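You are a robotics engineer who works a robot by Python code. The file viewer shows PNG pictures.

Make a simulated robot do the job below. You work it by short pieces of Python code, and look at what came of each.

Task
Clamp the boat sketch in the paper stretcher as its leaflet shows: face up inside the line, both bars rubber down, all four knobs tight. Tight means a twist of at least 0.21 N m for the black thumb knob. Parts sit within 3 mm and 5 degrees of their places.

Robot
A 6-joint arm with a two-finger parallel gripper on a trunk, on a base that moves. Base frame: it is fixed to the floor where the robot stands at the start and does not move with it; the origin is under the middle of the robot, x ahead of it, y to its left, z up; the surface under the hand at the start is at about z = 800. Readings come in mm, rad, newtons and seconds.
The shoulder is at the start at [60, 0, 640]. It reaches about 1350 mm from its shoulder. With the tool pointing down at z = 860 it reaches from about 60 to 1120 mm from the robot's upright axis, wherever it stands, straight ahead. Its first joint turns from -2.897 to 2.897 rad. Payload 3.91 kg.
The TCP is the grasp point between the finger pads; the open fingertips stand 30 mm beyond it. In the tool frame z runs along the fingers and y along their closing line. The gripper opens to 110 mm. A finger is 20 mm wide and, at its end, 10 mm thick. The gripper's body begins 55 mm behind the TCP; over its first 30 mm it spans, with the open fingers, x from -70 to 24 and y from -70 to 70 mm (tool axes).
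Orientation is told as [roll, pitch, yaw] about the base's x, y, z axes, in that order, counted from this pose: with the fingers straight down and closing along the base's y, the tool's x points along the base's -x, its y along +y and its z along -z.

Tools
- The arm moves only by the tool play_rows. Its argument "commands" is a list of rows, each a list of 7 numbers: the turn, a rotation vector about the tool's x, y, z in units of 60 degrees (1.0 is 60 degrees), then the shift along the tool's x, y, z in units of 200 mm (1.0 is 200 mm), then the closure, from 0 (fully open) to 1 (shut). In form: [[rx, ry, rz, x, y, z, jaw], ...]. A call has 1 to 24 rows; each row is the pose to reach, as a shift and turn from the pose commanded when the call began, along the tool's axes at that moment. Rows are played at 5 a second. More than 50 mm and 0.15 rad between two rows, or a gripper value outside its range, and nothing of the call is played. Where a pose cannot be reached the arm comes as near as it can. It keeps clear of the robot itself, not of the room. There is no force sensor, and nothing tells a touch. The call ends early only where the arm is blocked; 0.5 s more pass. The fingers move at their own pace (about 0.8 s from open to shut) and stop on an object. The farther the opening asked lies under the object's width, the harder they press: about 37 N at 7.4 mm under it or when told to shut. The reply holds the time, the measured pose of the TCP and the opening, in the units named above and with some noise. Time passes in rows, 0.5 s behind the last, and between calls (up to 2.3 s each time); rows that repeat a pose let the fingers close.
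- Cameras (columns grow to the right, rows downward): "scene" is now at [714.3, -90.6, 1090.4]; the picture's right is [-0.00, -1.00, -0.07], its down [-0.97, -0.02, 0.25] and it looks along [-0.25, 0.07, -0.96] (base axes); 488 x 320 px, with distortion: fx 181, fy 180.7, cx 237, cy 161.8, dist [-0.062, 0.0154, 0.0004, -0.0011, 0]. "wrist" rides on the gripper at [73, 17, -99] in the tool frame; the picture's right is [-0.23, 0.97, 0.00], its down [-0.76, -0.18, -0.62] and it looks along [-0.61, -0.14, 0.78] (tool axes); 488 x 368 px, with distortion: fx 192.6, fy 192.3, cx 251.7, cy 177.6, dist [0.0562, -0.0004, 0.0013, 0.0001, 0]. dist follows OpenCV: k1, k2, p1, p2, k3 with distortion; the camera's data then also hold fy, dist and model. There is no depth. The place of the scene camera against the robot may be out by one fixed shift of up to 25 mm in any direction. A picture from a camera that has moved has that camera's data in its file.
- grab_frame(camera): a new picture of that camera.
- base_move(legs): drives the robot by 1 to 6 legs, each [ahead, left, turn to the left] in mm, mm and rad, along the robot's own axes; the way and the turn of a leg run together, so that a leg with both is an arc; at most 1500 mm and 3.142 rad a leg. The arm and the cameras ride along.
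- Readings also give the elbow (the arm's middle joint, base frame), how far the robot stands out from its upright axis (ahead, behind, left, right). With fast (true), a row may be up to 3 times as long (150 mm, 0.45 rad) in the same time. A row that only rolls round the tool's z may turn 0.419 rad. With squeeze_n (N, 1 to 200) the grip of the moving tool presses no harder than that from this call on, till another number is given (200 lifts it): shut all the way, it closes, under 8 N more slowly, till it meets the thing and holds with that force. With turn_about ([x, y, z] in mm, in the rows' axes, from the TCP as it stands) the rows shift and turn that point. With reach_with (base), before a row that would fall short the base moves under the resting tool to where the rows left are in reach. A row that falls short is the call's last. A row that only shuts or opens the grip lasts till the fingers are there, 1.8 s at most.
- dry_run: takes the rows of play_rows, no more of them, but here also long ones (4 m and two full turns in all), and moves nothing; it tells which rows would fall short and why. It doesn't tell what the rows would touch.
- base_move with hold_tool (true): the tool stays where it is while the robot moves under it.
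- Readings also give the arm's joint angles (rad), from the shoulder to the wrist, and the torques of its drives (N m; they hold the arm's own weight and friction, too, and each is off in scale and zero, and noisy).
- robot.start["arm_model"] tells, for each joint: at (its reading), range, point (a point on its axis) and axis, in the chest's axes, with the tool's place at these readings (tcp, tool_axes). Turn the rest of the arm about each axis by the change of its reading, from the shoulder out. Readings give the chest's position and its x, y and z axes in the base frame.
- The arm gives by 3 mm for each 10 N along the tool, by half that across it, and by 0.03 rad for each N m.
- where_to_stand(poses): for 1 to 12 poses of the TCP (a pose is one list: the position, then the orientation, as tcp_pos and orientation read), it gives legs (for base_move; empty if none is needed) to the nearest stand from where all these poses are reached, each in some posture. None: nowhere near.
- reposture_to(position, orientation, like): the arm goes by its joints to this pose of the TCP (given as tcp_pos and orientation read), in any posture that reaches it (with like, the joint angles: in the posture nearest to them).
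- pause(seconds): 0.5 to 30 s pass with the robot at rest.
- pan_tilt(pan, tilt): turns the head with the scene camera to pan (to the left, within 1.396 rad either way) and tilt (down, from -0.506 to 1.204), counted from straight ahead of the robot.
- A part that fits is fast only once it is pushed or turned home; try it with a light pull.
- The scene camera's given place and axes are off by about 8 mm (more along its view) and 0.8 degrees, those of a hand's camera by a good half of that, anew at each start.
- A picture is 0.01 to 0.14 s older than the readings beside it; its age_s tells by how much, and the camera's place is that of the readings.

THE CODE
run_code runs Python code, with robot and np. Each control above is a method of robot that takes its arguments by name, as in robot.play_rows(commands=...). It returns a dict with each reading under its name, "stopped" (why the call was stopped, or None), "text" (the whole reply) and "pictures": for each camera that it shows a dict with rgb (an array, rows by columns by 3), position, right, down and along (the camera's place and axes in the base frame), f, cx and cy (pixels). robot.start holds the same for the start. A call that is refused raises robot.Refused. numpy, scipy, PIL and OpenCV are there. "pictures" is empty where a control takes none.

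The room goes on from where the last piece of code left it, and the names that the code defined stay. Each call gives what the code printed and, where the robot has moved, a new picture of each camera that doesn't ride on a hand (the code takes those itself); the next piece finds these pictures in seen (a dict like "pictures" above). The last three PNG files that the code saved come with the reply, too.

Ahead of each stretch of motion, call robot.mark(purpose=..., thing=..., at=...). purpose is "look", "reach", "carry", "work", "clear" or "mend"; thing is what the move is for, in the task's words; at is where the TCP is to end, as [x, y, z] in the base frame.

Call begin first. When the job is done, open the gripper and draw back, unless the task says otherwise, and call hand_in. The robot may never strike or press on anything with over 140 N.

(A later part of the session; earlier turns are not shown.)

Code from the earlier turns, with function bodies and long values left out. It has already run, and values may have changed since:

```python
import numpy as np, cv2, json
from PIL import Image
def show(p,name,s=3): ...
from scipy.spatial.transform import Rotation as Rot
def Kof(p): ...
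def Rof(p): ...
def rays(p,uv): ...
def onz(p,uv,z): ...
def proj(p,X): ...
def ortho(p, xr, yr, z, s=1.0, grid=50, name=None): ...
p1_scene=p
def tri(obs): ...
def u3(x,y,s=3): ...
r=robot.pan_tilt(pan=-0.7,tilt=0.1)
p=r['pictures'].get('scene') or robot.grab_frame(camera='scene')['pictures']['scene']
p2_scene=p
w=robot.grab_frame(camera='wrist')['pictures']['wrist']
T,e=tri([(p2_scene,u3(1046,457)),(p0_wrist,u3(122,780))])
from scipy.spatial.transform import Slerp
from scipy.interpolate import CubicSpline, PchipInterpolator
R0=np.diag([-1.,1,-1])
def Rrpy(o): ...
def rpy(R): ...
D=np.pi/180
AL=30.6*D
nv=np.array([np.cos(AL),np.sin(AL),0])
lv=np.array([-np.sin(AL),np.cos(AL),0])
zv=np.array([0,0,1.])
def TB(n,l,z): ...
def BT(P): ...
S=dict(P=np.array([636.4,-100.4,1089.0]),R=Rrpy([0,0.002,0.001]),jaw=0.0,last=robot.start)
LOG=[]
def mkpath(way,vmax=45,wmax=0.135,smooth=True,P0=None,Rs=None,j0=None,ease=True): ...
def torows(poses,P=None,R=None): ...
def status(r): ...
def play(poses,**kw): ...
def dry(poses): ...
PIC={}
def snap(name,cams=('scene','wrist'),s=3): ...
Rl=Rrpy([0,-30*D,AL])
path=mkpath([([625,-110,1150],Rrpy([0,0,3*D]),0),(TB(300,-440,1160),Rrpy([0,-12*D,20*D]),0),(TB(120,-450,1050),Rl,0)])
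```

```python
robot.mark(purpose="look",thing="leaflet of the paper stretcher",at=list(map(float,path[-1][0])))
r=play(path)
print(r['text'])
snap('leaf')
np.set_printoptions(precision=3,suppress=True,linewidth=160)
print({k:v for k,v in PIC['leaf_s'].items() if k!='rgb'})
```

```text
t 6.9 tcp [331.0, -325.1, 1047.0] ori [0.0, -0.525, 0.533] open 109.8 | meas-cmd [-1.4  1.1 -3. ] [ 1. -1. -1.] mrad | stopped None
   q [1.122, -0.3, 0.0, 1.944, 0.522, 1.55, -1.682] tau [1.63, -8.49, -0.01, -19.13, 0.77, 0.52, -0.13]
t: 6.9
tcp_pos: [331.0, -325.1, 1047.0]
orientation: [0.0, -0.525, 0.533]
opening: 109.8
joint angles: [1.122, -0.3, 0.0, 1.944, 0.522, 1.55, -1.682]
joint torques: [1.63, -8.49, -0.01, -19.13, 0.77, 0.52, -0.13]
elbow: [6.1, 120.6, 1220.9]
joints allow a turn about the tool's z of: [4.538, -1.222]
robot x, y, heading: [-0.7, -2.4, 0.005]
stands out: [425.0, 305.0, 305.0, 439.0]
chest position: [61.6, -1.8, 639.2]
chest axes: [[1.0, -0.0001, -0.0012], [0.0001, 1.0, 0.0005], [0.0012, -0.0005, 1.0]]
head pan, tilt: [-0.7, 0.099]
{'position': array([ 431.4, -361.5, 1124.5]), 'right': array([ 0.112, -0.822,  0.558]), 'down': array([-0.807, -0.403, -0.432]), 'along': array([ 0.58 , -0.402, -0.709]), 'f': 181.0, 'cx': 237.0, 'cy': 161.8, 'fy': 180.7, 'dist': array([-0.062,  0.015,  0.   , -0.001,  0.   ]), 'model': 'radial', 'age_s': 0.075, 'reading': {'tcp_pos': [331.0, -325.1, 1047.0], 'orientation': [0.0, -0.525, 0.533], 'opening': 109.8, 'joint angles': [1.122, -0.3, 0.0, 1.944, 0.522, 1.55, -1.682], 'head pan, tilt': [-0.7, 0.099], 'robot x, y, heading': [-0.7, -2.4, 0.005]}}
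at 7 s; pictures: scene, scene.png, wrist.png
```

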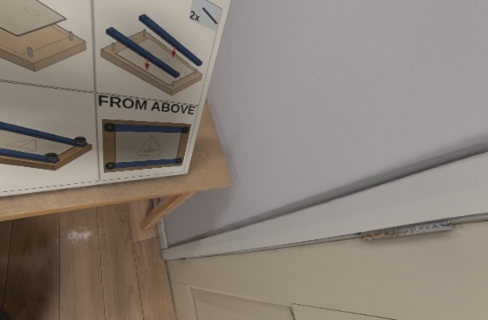

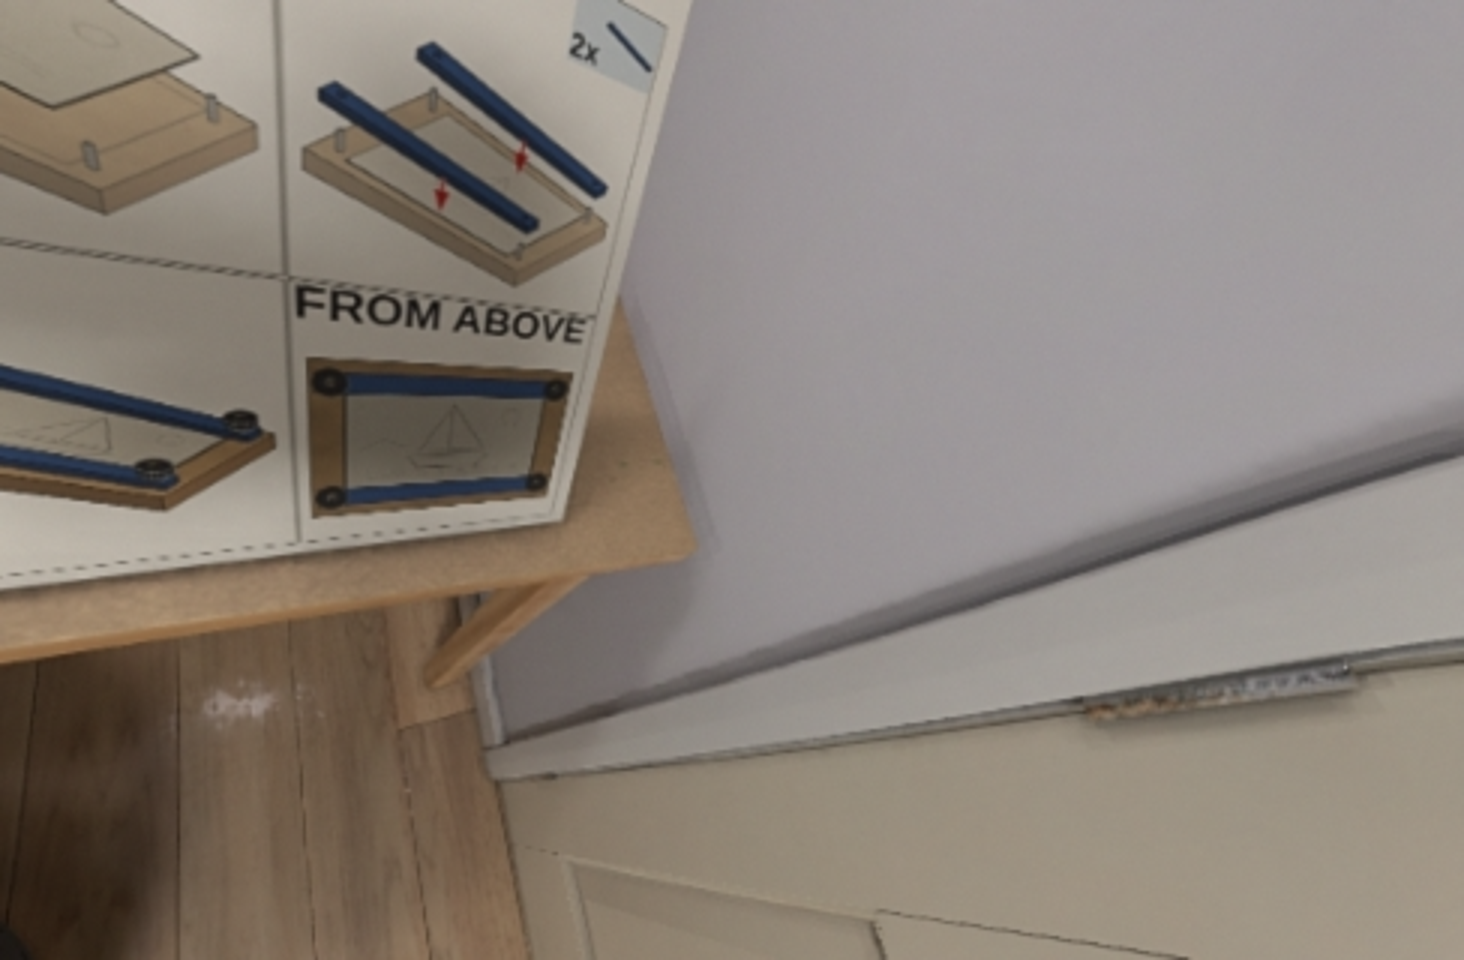

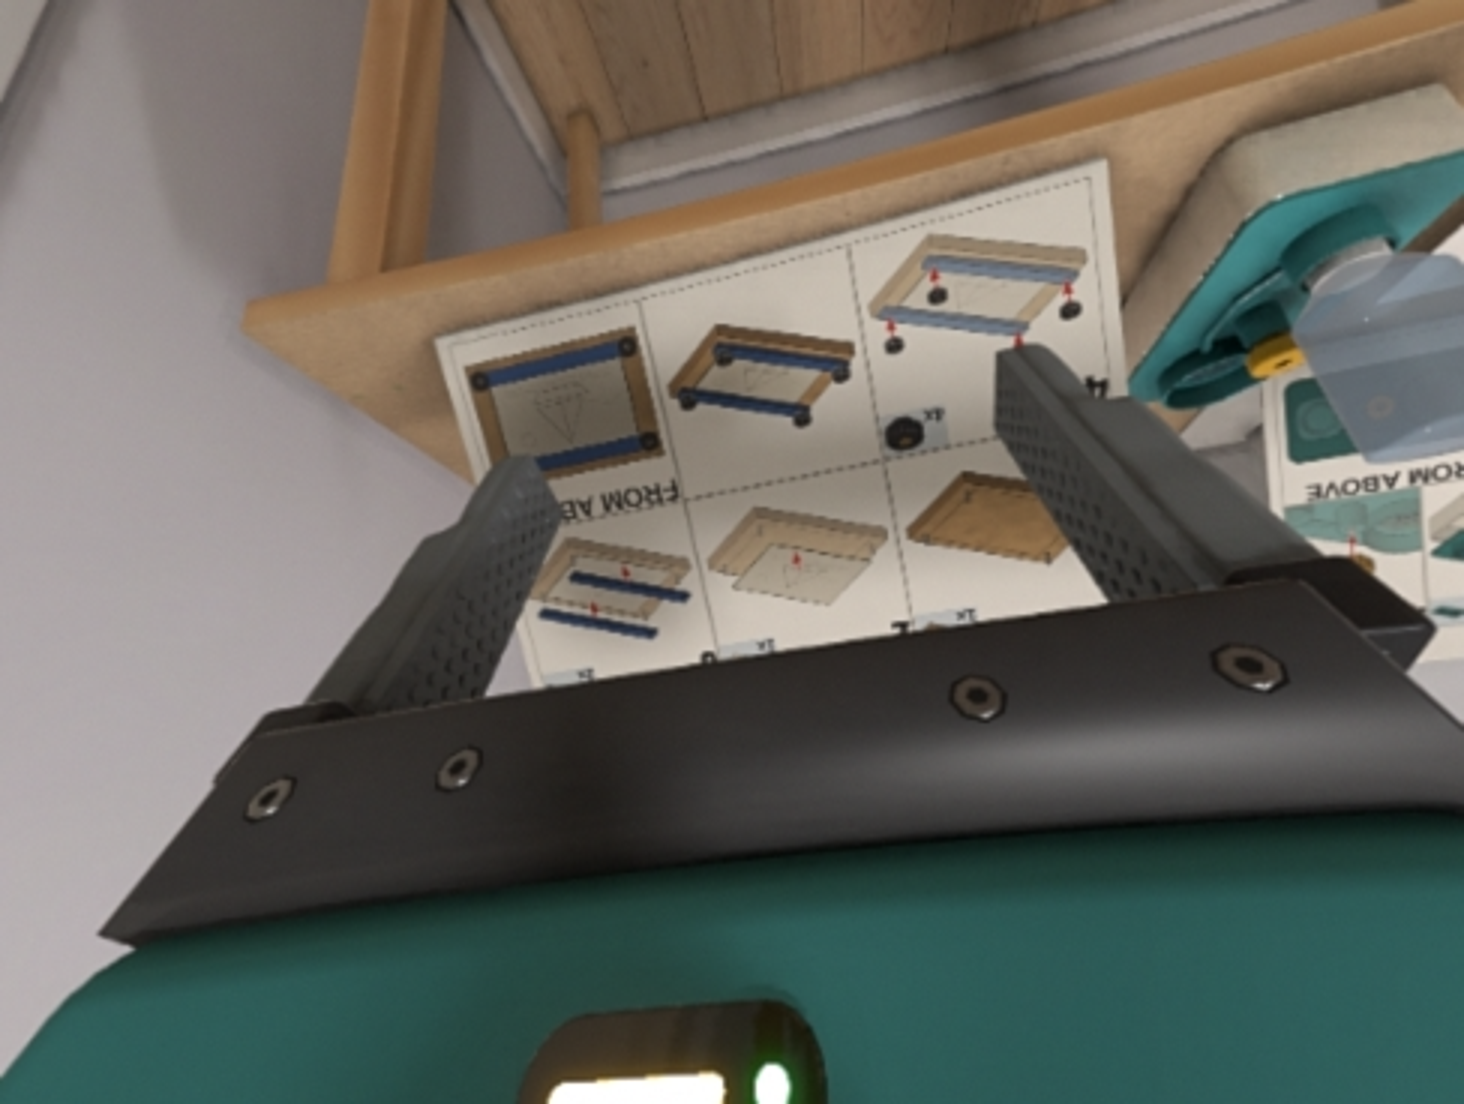

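```python
robot.mark(purpose="look",thing="leaflet of the paper stretcher",at=list(map(float,S['P'])))
r=robot.pan_tilt(pan=0.0,tilt=-0.25); S['last']=r
print(r['text'])
snap('leaf2',('scene',))
print({k:v for k,v in PIC['leaf2_s'].items() if k!='rgb'})
```

```text
t: 8.3
tcp_pos: [331.0, -325.1, 1047.0]
orientation: [0.0, -0.525, 0.533]
opening: 109.8
joint angles: [1.122, -0.3, 0.0, 1.944, 0.522, 1.55, -1.682]
joint torques: [1.18, -8.15, -0.02, -19.29, 0.75, 0.45, -0.1]
elbow: [6.1, 120.6, 1220.9]
robot x, y, heading: [-0.7, -2.4, 0.005]
stands out: [433.0, 305.0, 305.0, 439.0]
chest position: [61.6, -1.8, 639.2]
chest axes: [[1.0, 0.0, -0.0013], [0.0, 1.0, 0.0005], [0.0013, -0.0005, 1.0]]
head pan, tilt: [0.0, -0.248]
{'position': array([ 429.2, -267.5, 1130.1]), 'right': array([ 0.509, -0.861, -0.   ]), 'down': array([-0.617, -0.365, -0.697]), 'along': array([ 0.6  ,  0.355, -0.717]), 'f': 181.0, 'cx': 237.0, 'cy': 161.8, 'fy': 180.7, 'dist': array([-0.062,  0.015,  0.   , -0.001,  0.   ]), 'model': 'radial', 'age_s': 0.074, 'reading': {'tcp_pos': [331.0, -325.1, 1047.0], 'orientation': [0.0, -0.525, 0.533], 'opening': 109.8, 'joint angles': [1.122, -0.3, 0.0, 1.944, 0.522, 1.55, -1.682], 'head pan, tilt': [0.0, -0.248], 'robot x, y, heading': [-0.7, -2.4, 0.005]}}
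at 8 s; pictures: scene, scene.png
```

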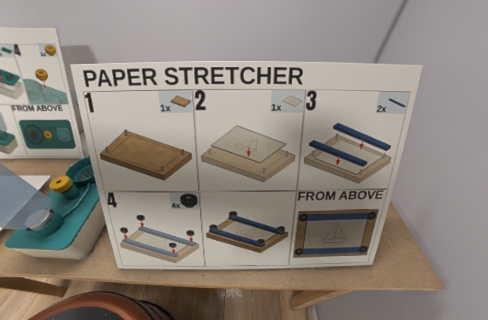

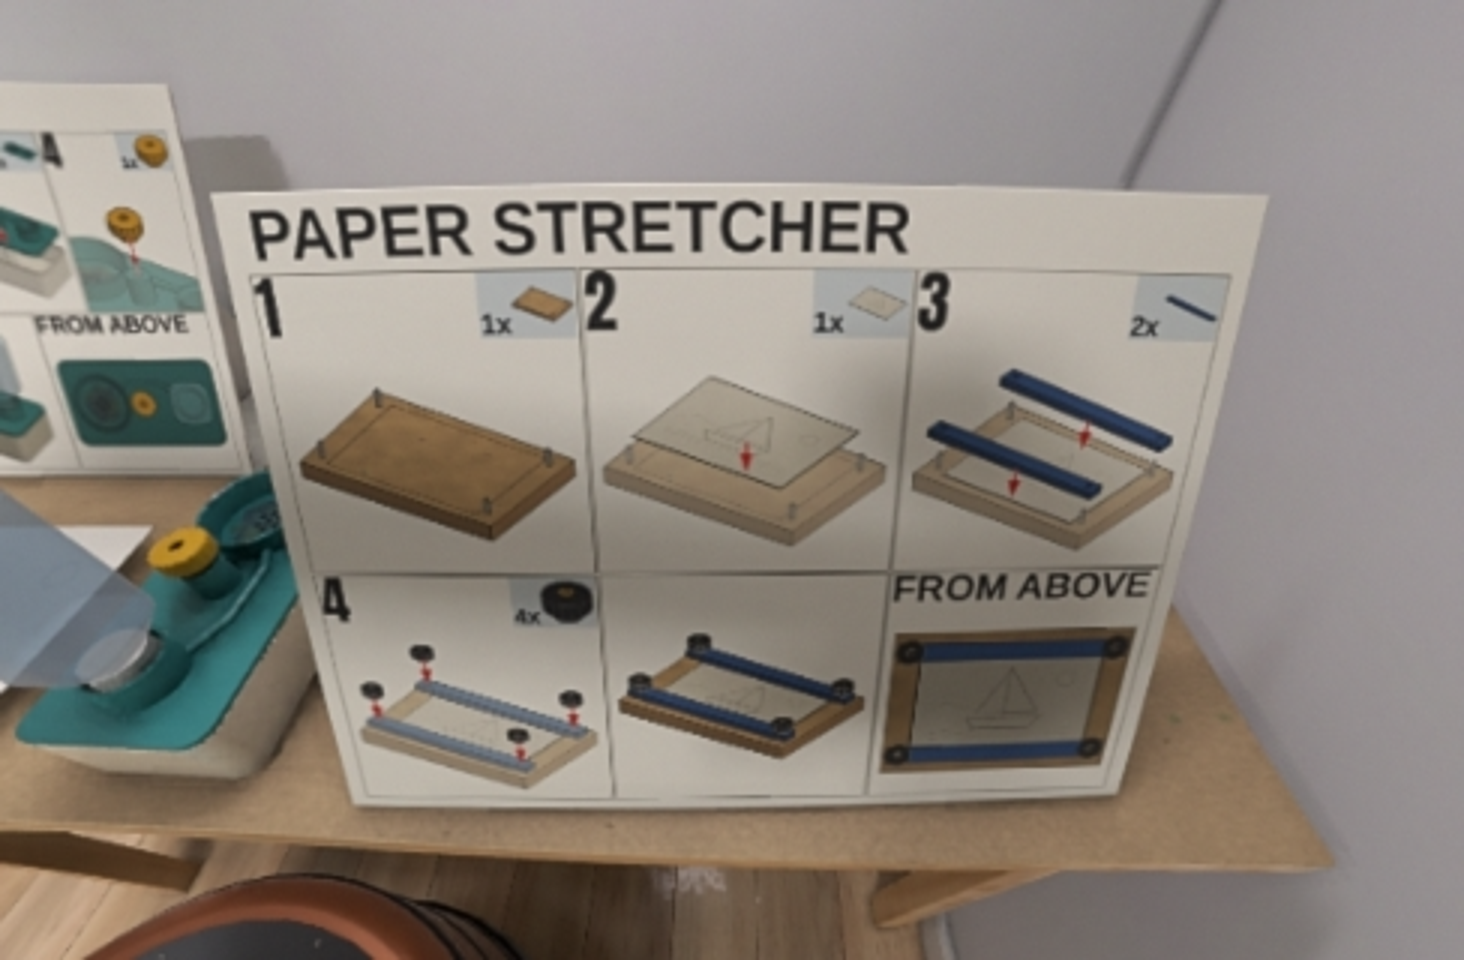

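```python
np.set_printoptions(precision=1,suppress=True,linewidth=160)
a,b,w=PIC['leaf_s'],PIC['leaf2_s'],PIC['leaf_w']
def T(n,obs):
    X,e=tri([(p,u3(*uv)) for p,uv in obs]); print(n,'base',X,'nlz',BT(X),e); return X
T('leaf top right',[(p2_scene,(1046,457)),(b,(1269,195))])
T('leaf top right w',[(p2_scene,(1046,457)),(b,(1269,195)),(p0_wrist,(122,780))])
T('leaf bot right',[(a,(564,521)),(b,(1118,795)),(w,(434,338))])
T('leaf bot left',[(b,(353,805)),(w,(1108,158))])
T('table corner',[(a,(696,548)),(b,(1334,862)),(w,(242,326)),(p0_wrist,(73,342))])
T('yellow',[(b,(177,546)),(p0_scene,(422,913)),(p1_scene,(758,858))])
T('leaf2 top right',[(b,(167,84)),(p1_scene,(187,541))])
T('leaf2 bot right',[(b,(252,475)),(p1_scene,(647,616)),(p0_scene,(263,680))])
T('paper far right',[(b,(154,526)),(p1_scene,(654,711)),(p0_scene,(289,791))])
for z in (1050,1060,1070): print('top left at z',z,BT(onz(b,[u3(211,194),u3(1269,195)],z)))
for z in (0,300,400,500): print('orange',z,onz(b,[u3(90,958),u3(320,875),u3(480,958)],z).tolist())
print('wall foot',BT(onz(w,[u3(600,150),u3(1100,12),u3(500,30),u3(560,130)],0)))
print('wall corner ray',BT(b['position']),BT(rays(b,[u3(1218,0),u3(1128,185)])*1000))
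```

```text
leaf top right base [ 727.8 -342.3 1068.2] nlz [ 452.2 -665.1 1068.2] [0.8, 0.8]
leaf top right w base [ 721.  -345.4 1068.3] nlz [ 444.8 -664.3 1068.3] [6.8, 4.8, 9.1]
leaf bot right base [ 635.2 -444.6  761.7] nlz [ 320.4 -706.   761.7] [0.7, 1.8, 2.3]
leaf bot left base [388.1 -33.6 760.2] nlz [ 317.  -226.5  760.2] [0.3, 0.3]
table corner base [ 622.9 -537.6  799.5] nlz [ 262.5 -779.8  799.5] [10.3, 15.8, 14.0, 12.7]
yellow base [429.6  82.1 896.7] nlz [ 411.6 -148.   896.7] [1.4, 5.9, 4.8]
leaf2 top right base [ 629.5  304.8 1065.8] nlz [ 697.   -58.1 1065.8] [3.5, 3.5]
leaf2 bot right base [503.5 235.2 813.2] nlz [553.1 -53.9 813.2] [1.7, 4.6, 6.1]
paper far right base [430.3 218.1 829.8] nlz [481.4 -31.3 829.8] [2.3, 3.9, 5.7]
top left at z 1050 [[ 510.4 -204.9 1050. ]
 [ 513.3 -725.2 1050. ]]
top left at z 1060 [[ 475.8 -235.4 1060. ]
 [ 478.3 -690.7 1060. ]]
top left at z 1070 [[ 441.2 -265.8 1070. ]
 [ 443.4 -656.2 1070. ]]
orange 0 [[-58.33534015246903, 615.5281715906949, 0.0], [201.4975467461749, 398.92339866484633, 0.0], [270.679581470867, 72.60594492009682, 0.0]]
orange 300 [[71.08736761298599, 381.1166580279938, 299.9999999999999], [261.9441762268824, 222.01248848039012, 300.0], [312.7609243243666, -17.679678897290245, 300.0]]
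orange 400 [[114.22827020147099, 302.97948684042683, 400.0], [282.0930527204515, 163.04218508557148, 400.0], [326.7880386088665, -47.7748868364192, 400.0]]
orange 500 [[157.369172789956, 224.84231565285978, 500.0], [302.24192921402073, 104.07188169075272, 500.0], [340.8151528933663, -77.87009477554821, 500.0]]
wall foot [[ 707.9 -741.8    0. ]
 [ 735.   125.7    0. ]
 [ 507.9 -805.7    0. ]
 [ 658.5 -793.3    0. ]]
wall corner ray [ 233.3 -448.7 1130.1] [[ 811.  -584.3  -27.6]
 [ 791.2 -571.  -219.1]]
at 8 s; pictures: none, as the robot has not moved
```

```python
from scipy.optimize import least_squares
rd0={'tcp_pos':[636.3,-100.3,1089.1],'orientation':[0,0.001,0.001]}
rd1={'tcp_pos':[636.4,-100.6,1088.9],'orientation':[0,0.003,0.001]}
PIC['p0_s']['reading']=rd0;PIC['p0_w']['reading']=rd0;PIC['p1_s']['reading']=rd1;PIC['p2_s']['reading']=rd1
OB={
'lFR':dict(p0_s=(654,103),p1_s=(1147,78),p0_w=(876,476)),
'lNR':dict(p0_s=(805,398),p1_s=(1316,425),p2_s=(92,549),p0_w=(735,323)),
'lNL':dict(p0_s=(481,570),p1_s=(857,563),p0_w=(1066,5)),
'lFL':dict(p0_s=(322,331),p1_s=(753,332),p0_w=(1176,272)),
'bNR':dict(p0_s=(869,396),p1_s=(1442,429),p2_s=(201,535),p0_w=(687,335)),
'bFL':dict(p0_s=(271,335),p1_s=(711,337),p0_w=(1240,257)),
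'bNL':dict(p0_s=(457,610),p1_s=(829,596)),
'bFR':dict(p0_s=(691,40),p0_w=(858,508)),
'spot':dict(p0_s=(534,523),p1_s=(922,527),p0_w=(981,111)),
'spot2':dict(p0_s=(466,343),p1_s=(883,345),p0_w=(1026,296)),
'h1':dict(p2_s=(253,403),p0_s=(912,283),p0_w=(685,410)),
'h2':dict(p2_s=(627,236),p0_s=(1390,12)),
'h3':dict(p2_s=(165,264),p0_s=(867,160),p0_w=(739,467)),
'h4':dict(p2_s=(575,103),p0_w=(580,617)),
'ribfoot':dict(p2_s=(468,471),p0_s=(1086,361),p0_w=(540,385)),
'LTR':dict(p2_s=(1046,457),leaf2_s=(1269,195),p0_w=(122,780)),
'LBR':dict(leaf_s=(564,521),leaf2_s=(1118,795),leaf_w=(434,338)),
'LBL':dict(leaf2_s=(353,805),leaf_w=(1108,158)),
'TC':dict(leaf_s=(696,548),leaf2_s=(1334,862),leaf_w=(242,326),p0_w=(73,342)),
'yel':dict(leaf2_s=(177,546),p0_s=(422,913),p1_s=(758,858)),
'L2TR':dict(leaf2_s=(167,84),p1_s=(187,541)),
'L2BR':dict(leaf2_s=(252,475),p1_s=(647,616),p0_s=(263,680)),
'pFR':dict(leaf2_s=(154,526),p1_s=(654,711),p0_s=(289,791)),
'kTL':dict(leaf_s=(328,382),leaf2_s=(909,652),leaf_w=(649,441)),
'kBL':dict(leaf_s=(330,497),leaf2_s=(896,754),leaf_w=(627,346)),
'kBR':dict(leaf_s=(536,482),leaf2_s=(1089,747),leaf_w=(480,381)),
'cross':dict(leaf_s=(288,276),leaf2_s=(891,569),leaf_w=(685,500)),
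'cross1':dict(leaf2_s=(596,572),leaf_w=(884,460)),
}
def adj(p,key,x):
    """x: wrist dp(3, tool) dr(3, cam); scene dp(3,cam) dr(3,cam) dtool(3) dbase(3)"""
    q=dict(p); R=Rof(p); Rt=Rrpy(p['reading']['orientation'])
    if key.endswith('_w'):
        pos=np.array(p['position'])+Rt@x[0:3]; R=Rot.from_rotvec(x[3:6]).as_matrix()@R
    else:
        pos=np.array(p['position'])+R.T@x[6:9]+Rt@x[12:15]+x[15:18]; R=Rot.from_rotvec(x[9:12]).as_matrix()@R
    q['position']=pos; q['right'],q['down'],q['along']=R; return q
sig=np.r_[[5]*3,[.008]*3,[8,8,12],[.014]*3,[15]*3,[15]*3]
def BA(OB,sig=sig,px=0.6):
    names=list(OB); X0=np.array([tri([(PIC[k],u3(*uv)) for k,uv in OB[n].items()])[0] for n in names])
    def res(v):
        x=v[:18]*sig; X=v[18:].reshape(-1,3); C={k:adj(PIC[k],k,x) for k in {k for n in names for k in OB[n]}}
        return np.r_[np.concatenate([(proj(C[k],X[i])[0]-u3(*uv))/px for i,n in enumerate(names) for k,uv in OB[n].items()]),v[:18]]
    s=least_squares(res,np.r_[np.zeros(18),X0.ravel()],loss='soft_l1')
    x=s.x[:18]*sig; X=s.x[18:].reshape(-1,3); r=s.fun[:-18].reshape(-1,2)*px; j=0
    print('cost',s.cost,'w',x[:3],x[3:6]*1000,'s',x[6:9],x[9:12]*1000,'tool',x[12:15],'base',x[15:18])
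    for i,n in enumerate(names):
        m=len(OB[n]); print(n,BT(X[i]),np.linalg.norm(r[j:j+m],axis=1)); j+=m
    return x,dict(zip(names,X))
xc,XW=BA(OB)
```

```text
cost 9.613327576781154 w [-3.7  1.4 -0.6] [ 4.6 -0.1 -0.3] s [ -2.9   1.  -13.3] [ 8.8 -3.1 -0.1] tool [-1.8  3.6 -2.1] base [ -7.  -10.   -8.1]
lFR [ 678.9 -458.1  823. ] [0.4 0.3 0.2]
lNR [ 526.7 -453.4  824.1] [0.3 0.  0.1 0.3]
lNL [ 532.6 -248.2  822.9] [0.  0.1 0. ]
lFL [ 685.9 -251.5  821.3] [0.2 0.1 0.2]
bNR [ 511.7 -481.1  823.2] [0.1 0.  0.1 0.1]
bFL [ 699.  -225.8  824.4] [0.4 0.6 0.4]
bNL [ 520.7 -226.9  832.5] [0. 0.]
bFR [ 690.9 -485.4  825.7] [0.2 0.5]
spot [ 540.  -293.   822.2] [0.5 0.2 0.2]
spot2 [ 638.4 -317.5  821.6] [0.2 0.1 0.5]
h1 [ 548.7 -527.1  808.1] [0.1 0.2 0.1]
h2 [ 545.9 -754.8  807.9] [0.1 0.1]
h3 [ 610.7 -534.1  806.2] [0.2 0.2 0.2]
h4 [ 627.4 -764.9  801.9] [0. 0.]
ribfoot [ 468.7 -590.1  802.1] [0.6 0.5 0.4]
LTR [ 439.6 -673.1 1066.7] [0.2 0.2 0.1]
LBR [ 287.2 -675.2  805.9] [0.5 0.  0.4]
LBL [ 284.8 -249.9  803.1] [0.1 0.1]
TC [ 254.1 -780.6  799.2] [0.2 0.3 1.  0.3]
yel [ 393.8 -141.5  895.3] [0.3 0.4 0.2]
L2TR [ 693.   -43.3 1065.2] [0.3 0.2]
L2BR [540.7 -41.5 805.4] [0.1 0.4 0.2]
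pFR [466.1 -19.7 824.8] [0.  0.2 0.2]
kTL [ 335.  -545.   887.4] [0.2 0.2 0.4]
kBL [ 303.9 -545.3  833. ] [0.2 0.2 0.4]
kBR [ 304.6 -651.6  833.6] [0.3 0.2 0.1]
cross [ 359.  -531.9  924.2] [0.1 0.2 0.5]
cross1 [ 357.7 -394.2  924.1] [0.1 0.2]
at 8 s; pictures: none, as the robot has not moved
```

```python
def C(k): return adj(PIC[k],k,xc)
def Z(k,pts,z): return BT(onz(C(k),[u3(*p) for p in pts],z))
def T(n,obs):
    X,e=tri([(C(k),u3(*uv)) for k,uv in obs.items()]); print(n,'nlz',BT(X),e); return X
print('table far edge p0',Z('p0_s',[(80,430),(400,192),(670,0)],800))
print('table far edge p1',Z('p1_s',[(566,408),(800,228),(1105,0)],800))
print('table far edge w',Z('p0_w',[(636,665),(1300,240),(1460,140)],800))
print('table right edge p2',Z('p2_s',[(570,0),(790,550)],800))
print('table left corners',Z('p1_s',[(478,846),(410,685),(700,884)],800))
print('table front edge b',Z('leaf2_s',[(0,820),(600,855),(1334,862)],800))
print('baseboard foot',Z('leaf_w',[(600,150),(850,80),(1100,12),(500,30),(550,125)],0))
print('leg feet',Z('leaf_w',[(580,115)],0),Z('leaf2_s',[(185,885),(885,925)],0),Z('leaf_s',[(432,685),(470,600),(487,750)],0))
T('shadow corner',dict(p1_s=(255,412),leaf2_s=(272,137)))
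b=C('leaf2_s'); o=BT(b['position']); d=BT(rays(b,[u3(1218,0),u3(1128,185)]))
for n in (720,740,760,780,800): print(n,o+d*((n-o[0])/d[:,0])[:,None])
def crop(k,box,s,name=None,rot=False):
    im=Image.fromarray(PIC[k]['rgb']).crop(box); im=im.resize((im.width*s,im.height*s),Image.BICUBIC)
    if name: im.save(name)
    return im
def orthoT(k,nr,lr,z,s=2.0,grid=50,name=None,p=None):
    p=C(k) if p is None else p
    ns=nr[1]-np.arange(int((nr[1]-nr[0])*s))/s; ls=lr[1]-np.arange(int((lr[1]-lr[0])*s))/s
    L,N=np.meshgrid(ls,ns)
    uv=proj(p,N.reshape(-1,1)*nv+L.reshape(-1,1)*lv+z*zv).reshape(N.shape+(2,)).astype(np.float32)
    im=cv2.remap(p['rgb'],uv[...,0],uv[...,1],cv2.INTER_CUBIC)
    if grid:
        for x in np.arange(np.ceil(nr[0]/grid)*grid,nr[1],grid):
            r=int(round((nr[1]-x)*s)); cv2.putText(im,str(int(x)),(2,r+4),0,0.4,(255,255,0),1)
            for y in np.arange(np.ceil(lr[0]/grid)*grid,lr[1],grid): cv2.circle(im,(int(round((lr[1]-y)*s)),r),1,(255,0,0),-1)
        for y in np.arange(np.ceil(lr[0]/grid)*grid,lr[1],grid):
            c=int(round((lr[1]-y)*s)); cv2.putText(im,str(int(y)),(c-12,12),0,0.4,(255,255,0),1)
    if name: Image.fromarray(im).save(name)
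    return im
orthoT('p0_s',(200,800),(-820,300),823,1.35,50,'o1.png'); orthoT('p1_s',(200,800),(-500,600),823,1.35,50,'o2.png');
```

```text
table far edge p0 [[ 738.3  -49.7  800. ]
 [ 727.3 -322.6  800. ]
 [ 722.8 -489.9  800. ]]
table far edge p1 [[ 734.   -49.2  800. ]
 [ 728.6 -299.1  800. ]
 [ 724.7 -463.3  800. ]]
table far edge w [[ 711.4 -784.8  800. ]
 [ 730.6 -190.5  800. ]
 [ 733.3 -123.8  800. ]]
table right edge p2 [[ 681.9 -795.   800. ]
 [ 254.9 -783.3  800. ]]
table left corners [[292.2 530.1 800. ]
 [556.6 518.4 800. ]
 [276.4  58.8 800. ]]
table front edge b [[ 275.8  -54.3  800. ]
 [ 264.1 -389.5  800. ]
 [ 254.3 -780.4  800. ]]
baseboard foot [[ 719.2 -743.     0. ]
 [ 726.1 -278.3    0. ]
 [ 746.7  128.9    0. ]
 [ 517.7 -806.8    0. ]
 [ 657.6 -806.9    0. ]]
leg feet [[ 655.5 -749.1    0. ]] [[ 328.7  472.5    0. ]
 [ 282.9 -739.     0. ]] [[ 287.1 -729.5    0. ]
 [ 429.5 -824.8    0. ]
 [ 147.6 -798.8    0. ]]
shadow corner nlz [ 752.1  -59.6 1019.3] [2.0, 2.0]
720 [[ 720.  -814.7 1112.7]
 [ 720.  -816.4  988.9]]
740 [[ 740.  -829.2 1111.9]
 [ 740.  -831.   983.2]]
760 [[ 760.  -843.7 1111.1]
 [ 760.  -845.5  977.5]]
780 [[ 780.  -858.1 1110.2]
 [ 780.  -860.1  971.8]]
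800 [[ 800.  -872.6 1109.4]
 [ 800.  -874.6  966.1]]
at 8 s; pictures: o1.png, o2.png
```

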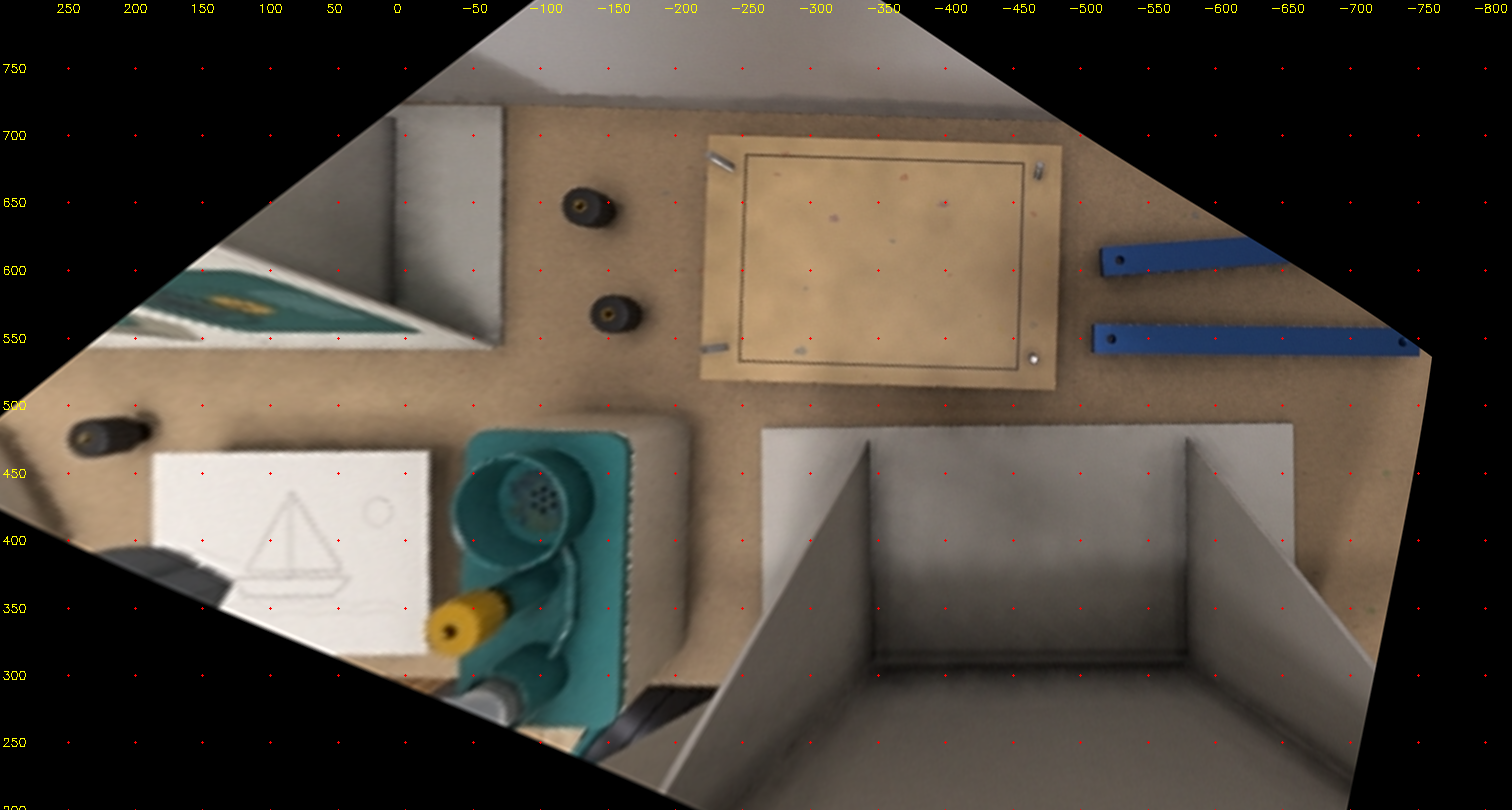

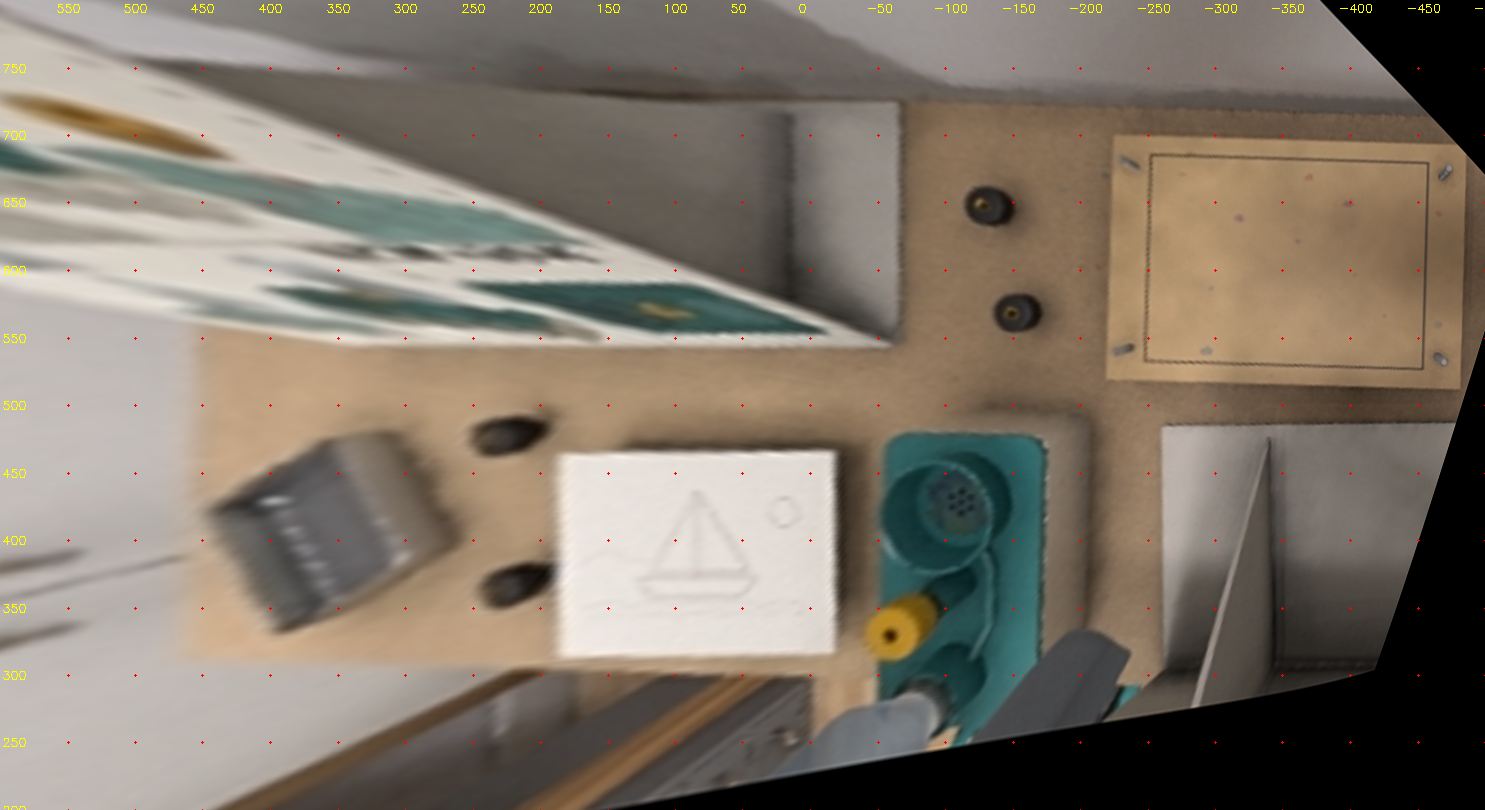

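```python
robot.mark(purpose="look",thing="way to the boat sketch",at=list(map(float,S['P'])))
r=robot.pan_tilt(pan=1.39,tilt=0.25); S['last']=r
print(r['text'])
snap('side',('scene',))
print({k:v for k,v in PIC['side_s'].items() if k!='rgb'})
```

```text
t: 10.3
tcp_pos: [331.0, -325.1, 1047.0]
orientation: [0.0, -0.525, 0.533]
opening: 109.8
joint angles: [1.122, -0.298, 0.0, 1.944, 0.522, 1.55, -1.682]
joint torques: [1.07, -8.74, 0.26, -19.46, 0.77, 0.42, -0.06]
elbow: [6.1, 120.6, 1220.9]
robot x, y, heading: [-0.7, -2.4, 0.005]
stands out: [384.0, 305.0, 305.0, 439.0]
chest position: [61.6, -1.8, 639.2]
chest axes: [[1.0, 0.0, -0.0013], [0.0, 1.0, 0.0005], [0.0013, -0.0005, 1.0]]
head pan, tilt: [1.391, 0.25]
{'position': array([ 279.3, -210.2, 1179.4]), 'right': array([ 0.5,  0.1, -0.9]), 'down': array([-0.6, -0.6, -0.4]), 'along': array([-0.6,  0.8, -0.3]), 'f': 181.0, 'cx': 237.0, 'cy': 161.8, 'fy': 180.7, 'dist': array([-0.1,  0. ,  0. , -0. ,  0. ]), 'model': 'radial', 'age_s': 0.098, 'reading': {'tcp_pos': [331.0, -325.1, 1047.0], 'orientation': [0.0, -0.525, 0.533], 'opening': 109.8, 'joint angles': [1.122, -0.298, 0.0, 1.944, 0.522, 1.55, -1.682], 'head pan, tilt': [1.391, 0.25], 'robot x, y, heading': [-0.7, -2.4, 0.005]}}
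at 10 s; pictures: scene, scene.png
```

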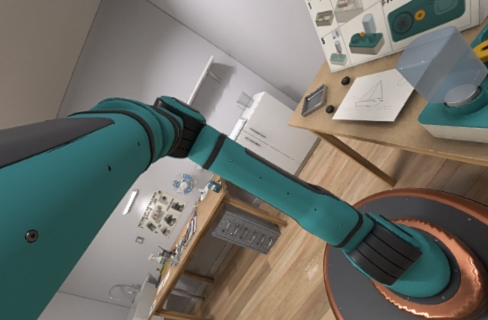

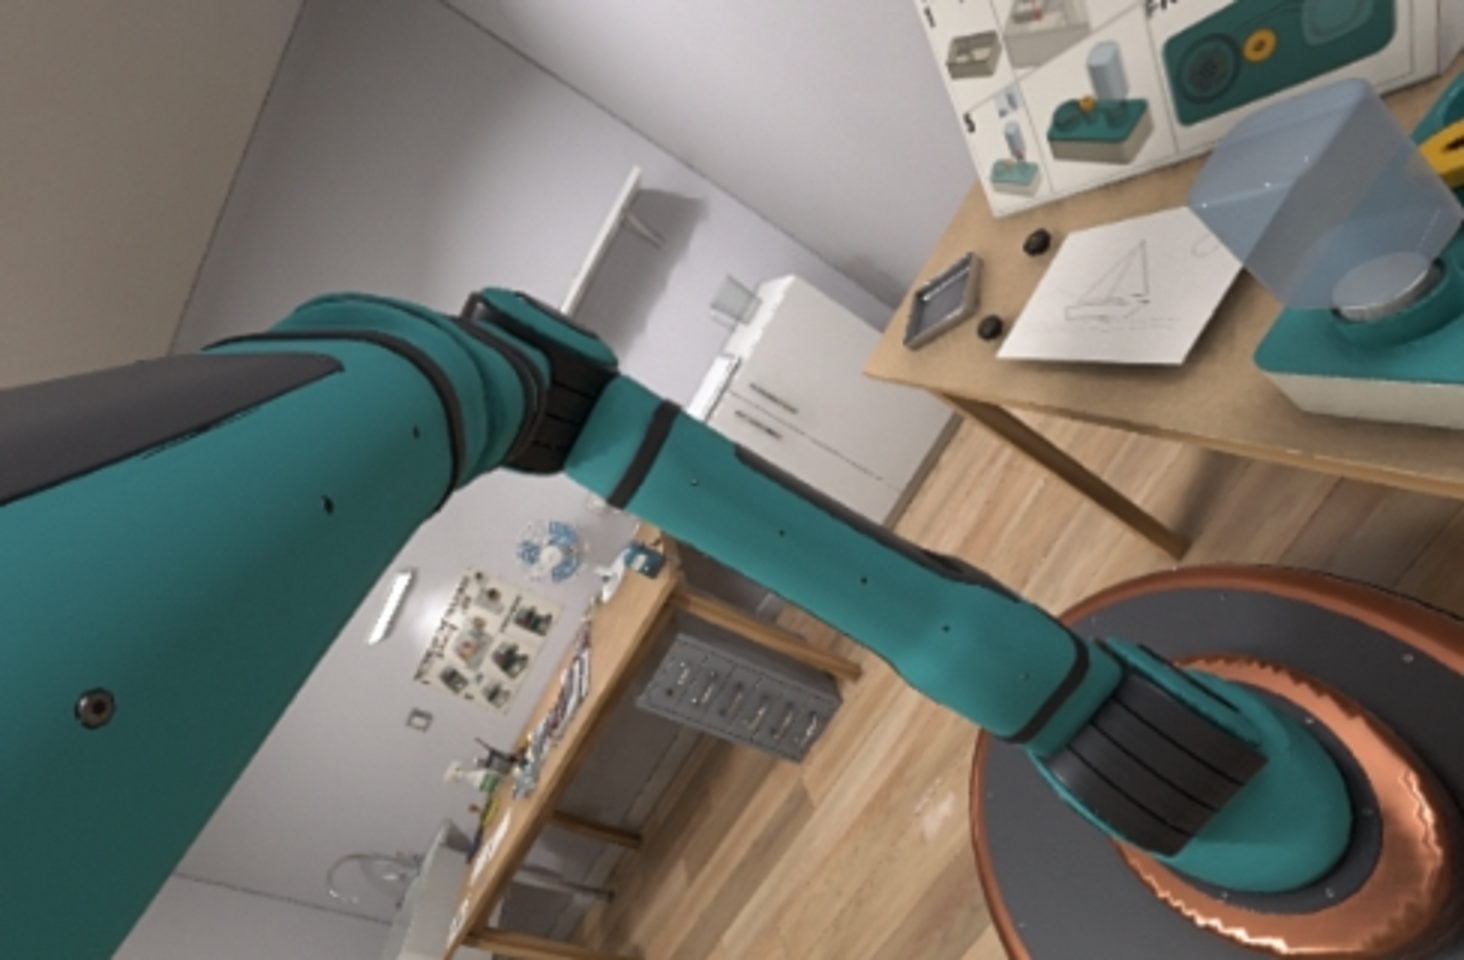

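```python
AM=robot.start['arm_model']; JI=[0,1,3,4,5,6]
q_at=np.array(AM['at']); Jp=np.array(AM['point']); Ja=np.array(AM['axis']); Jr=np.array(AM['range'])
def fk(q,ch):
    """ch=(pos,axes rows); returns joint points, axes, tcp, R in the base frame"""
    Rc=np.array(ch[1]).T; u,s,vt=np.linalg.svd(Rc); R=u@vt; t=np.array(ch[0],float); pts=[];axs=[]
    for i in JI:
        a=Ja[i]/np.linalg.norm(Ja[i]); pts.append(R@Jp[i]+t); axs.append(R@a)
        Ri=Rot.from_rotvec(a*(q[i]-q_at[i])).as_matrix(); t=t+R@(Jp[i]-Ri@Jp[i]); R=R@Ri
    return np.array(pts),np.array(axs),R@np.array(AM['tcp'])+t,R@np.array(AM['tool_axes']).T
def chest(r=None):
    r=r or S['last']; return (r['chest position'],r['chest axes'])
pts,axs,tcp,Rt=fk(S['last']['joint angles'],chest()); print(pts,tcp,S['last']['tcp_pos'])
c=C('side_s'); o=c['position']
def linedist(uv,A,B):
    d=rays(c,[u3(*uv)])[0]; e=(B-A)/np.linalg.norm(B-A); nrm=np.cross(d,e); nrm/=np.linalg.norm(nrm)
    s=np.linalg.lstsq(np.c_[e,-d],o-A,rcond=None)[0]; return round(float((o-A)@nrm),1),round(float(s[0]))
for uv in [(115,958),(200,830),(300,690),(380,575),(440,510),(0,385),(80,375),(150,365),(205,348),(330,293)]: print('forearm',uv,linedist(uv,pts[4],pts[3]))
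for uv in [(620,375),(570,475),(800,485),(750,575),(960,560),(890,670),(1080,635),(1010,740)]: print('upper',uv,linedist(uv,pts[1],pts[2]))
for k,n in (('side_s','a.png'),): crop(k,(280,10,488,170),7,n)
print('paper',Z('side_s',[(997,358),(1183,364),(1070,233)],824)); print('knobs',Z('side_s',[(1037,242),(990,327)],809))
print('leg',Z('side_s',[(1182,555),(860,672),(890,530),(962,420)],0))
T('paperNL',dict(side_s=(997,358),p1_s=(590,859)));T('paperNR',dict(side_s=(1183,364),p1_s=(726,869),p0_s=(419,932)));T('paperFL',dict(side_s=(1070,233),p1_s=(535,732),p0_s=(117,880)))
T('k3',dict(side_s=(1037,242),p1_s=(511,724),p0_s=(77,881)));T('k4',dict(side_s=(990,327),p1_s=(555,814)))
T('neck',dict(side_s=(1385,285),leaf2_s=(118,662),leaf_w=(1350,262)))
o2=BT(o); d=BT(rays(c,[u3(*p) for p in [(1190,200),(1250,120),(1360,80),(1280,150),(1200,215)]]))
for z in (1000,1020,1040): print(z,o2+d*((z-o2[2])/d[:,2])[:,None])
```

```text
[[  60.    -1.5  489.9]
 [  59.7   -1.5  639.9]
 [   2.5  115.4 1220.1]
 [  79.7  -45.1 1253.1]
 [ 240.7 -379.3 1225.4]
 [ 270.9 -361.4 1164.8]] [ 329.1 -326.8 1048. ] [331.0, -325.1, 1047.0]
forearm (115, 958) (38.9, 171)
forearm (200, 830) (38.2, 189)
forearm (300, 690) (38.5, 221)
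forearm (380, 575) (38.6, 270)
forearm (440, 510) (42.9, 320)
forearm (0, 385) (-40.6, 230)
forearm (80, 375) (-39.9, 245)
forearm (150, 365) (-39.3, 264)
forearm (205, 348) (-40.7, 284)
forearm (330, 293) (-52.2, 356)
upper (620, 375) (46.3, 536)
upper (570, 475) (-38.9, 531)
upper (800, 485) (43.7, 374)
upper (750, 575) (-36.9, 373)
upper (960, 560) (57.6, 231)
upper (890, 670) (-47.6, 235)
upper (1080, 635) (56.0, 105)
upper (1010, 740) (-49.6, 113)
paper [[314.  179.8 824. ]
 [316.5 -20.2 824. ]
 [464.  183.3 824. ]]
knobs [[476.3 252.8 809. ]
 [362.2 245.7 809. ]]
leg [[ 334.   464.     0. ]
 [-398.7 1098.4    0. ]
 [  42.9 1382.3    0. ]
 [ 508.8 1362.2    0. ]]
paperNL nlz [315.2 183.2 823.6] [1.6, 1.6]
paperNR nlz [317.7 -17.8 823.1] [1.2, 0.7, 0.5]
paperFL nlz [464.2 183.3 823.3] [0.5, 1.0, 0.5]
k3 nlz [474. 249. 811.] [0.4, 0.7, 0.8]
k4 nlz [359.3 238.6 813.1] [0.3, 0.3]
neck nlz [ 334.1 -135.2  873.4] [2.4, 0.8, 1.7]
1000 [[ 297.9 -136.2 1000. ]
 [ 332.9 -140.9 1000. ]
 [ 332.9 -173.6 1000. ]
 [ 311.6 -161.9 1000. ]
 [ 288.6 -145.5 1000. ]]
1020 [[ 278.4 -158.5 1020. ]
 [ 309.5 -162.7 1020. ]
 [ 309.5 -191.8 1020. ]
 [ 290.5 -181.3 1020. ]
 [ 270.1 -166.8 1020. ]]
1040 [[ 258.8 -180.9 1040. ]
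 [ 286.  -184.5 1040. ]
 [ 286.1 -210.  1040. ]
 [ 269.5 -200.8 1040. ]
 [ 251.6 -188.1 1040. ]]
at 10 s; pictures: a.png
```

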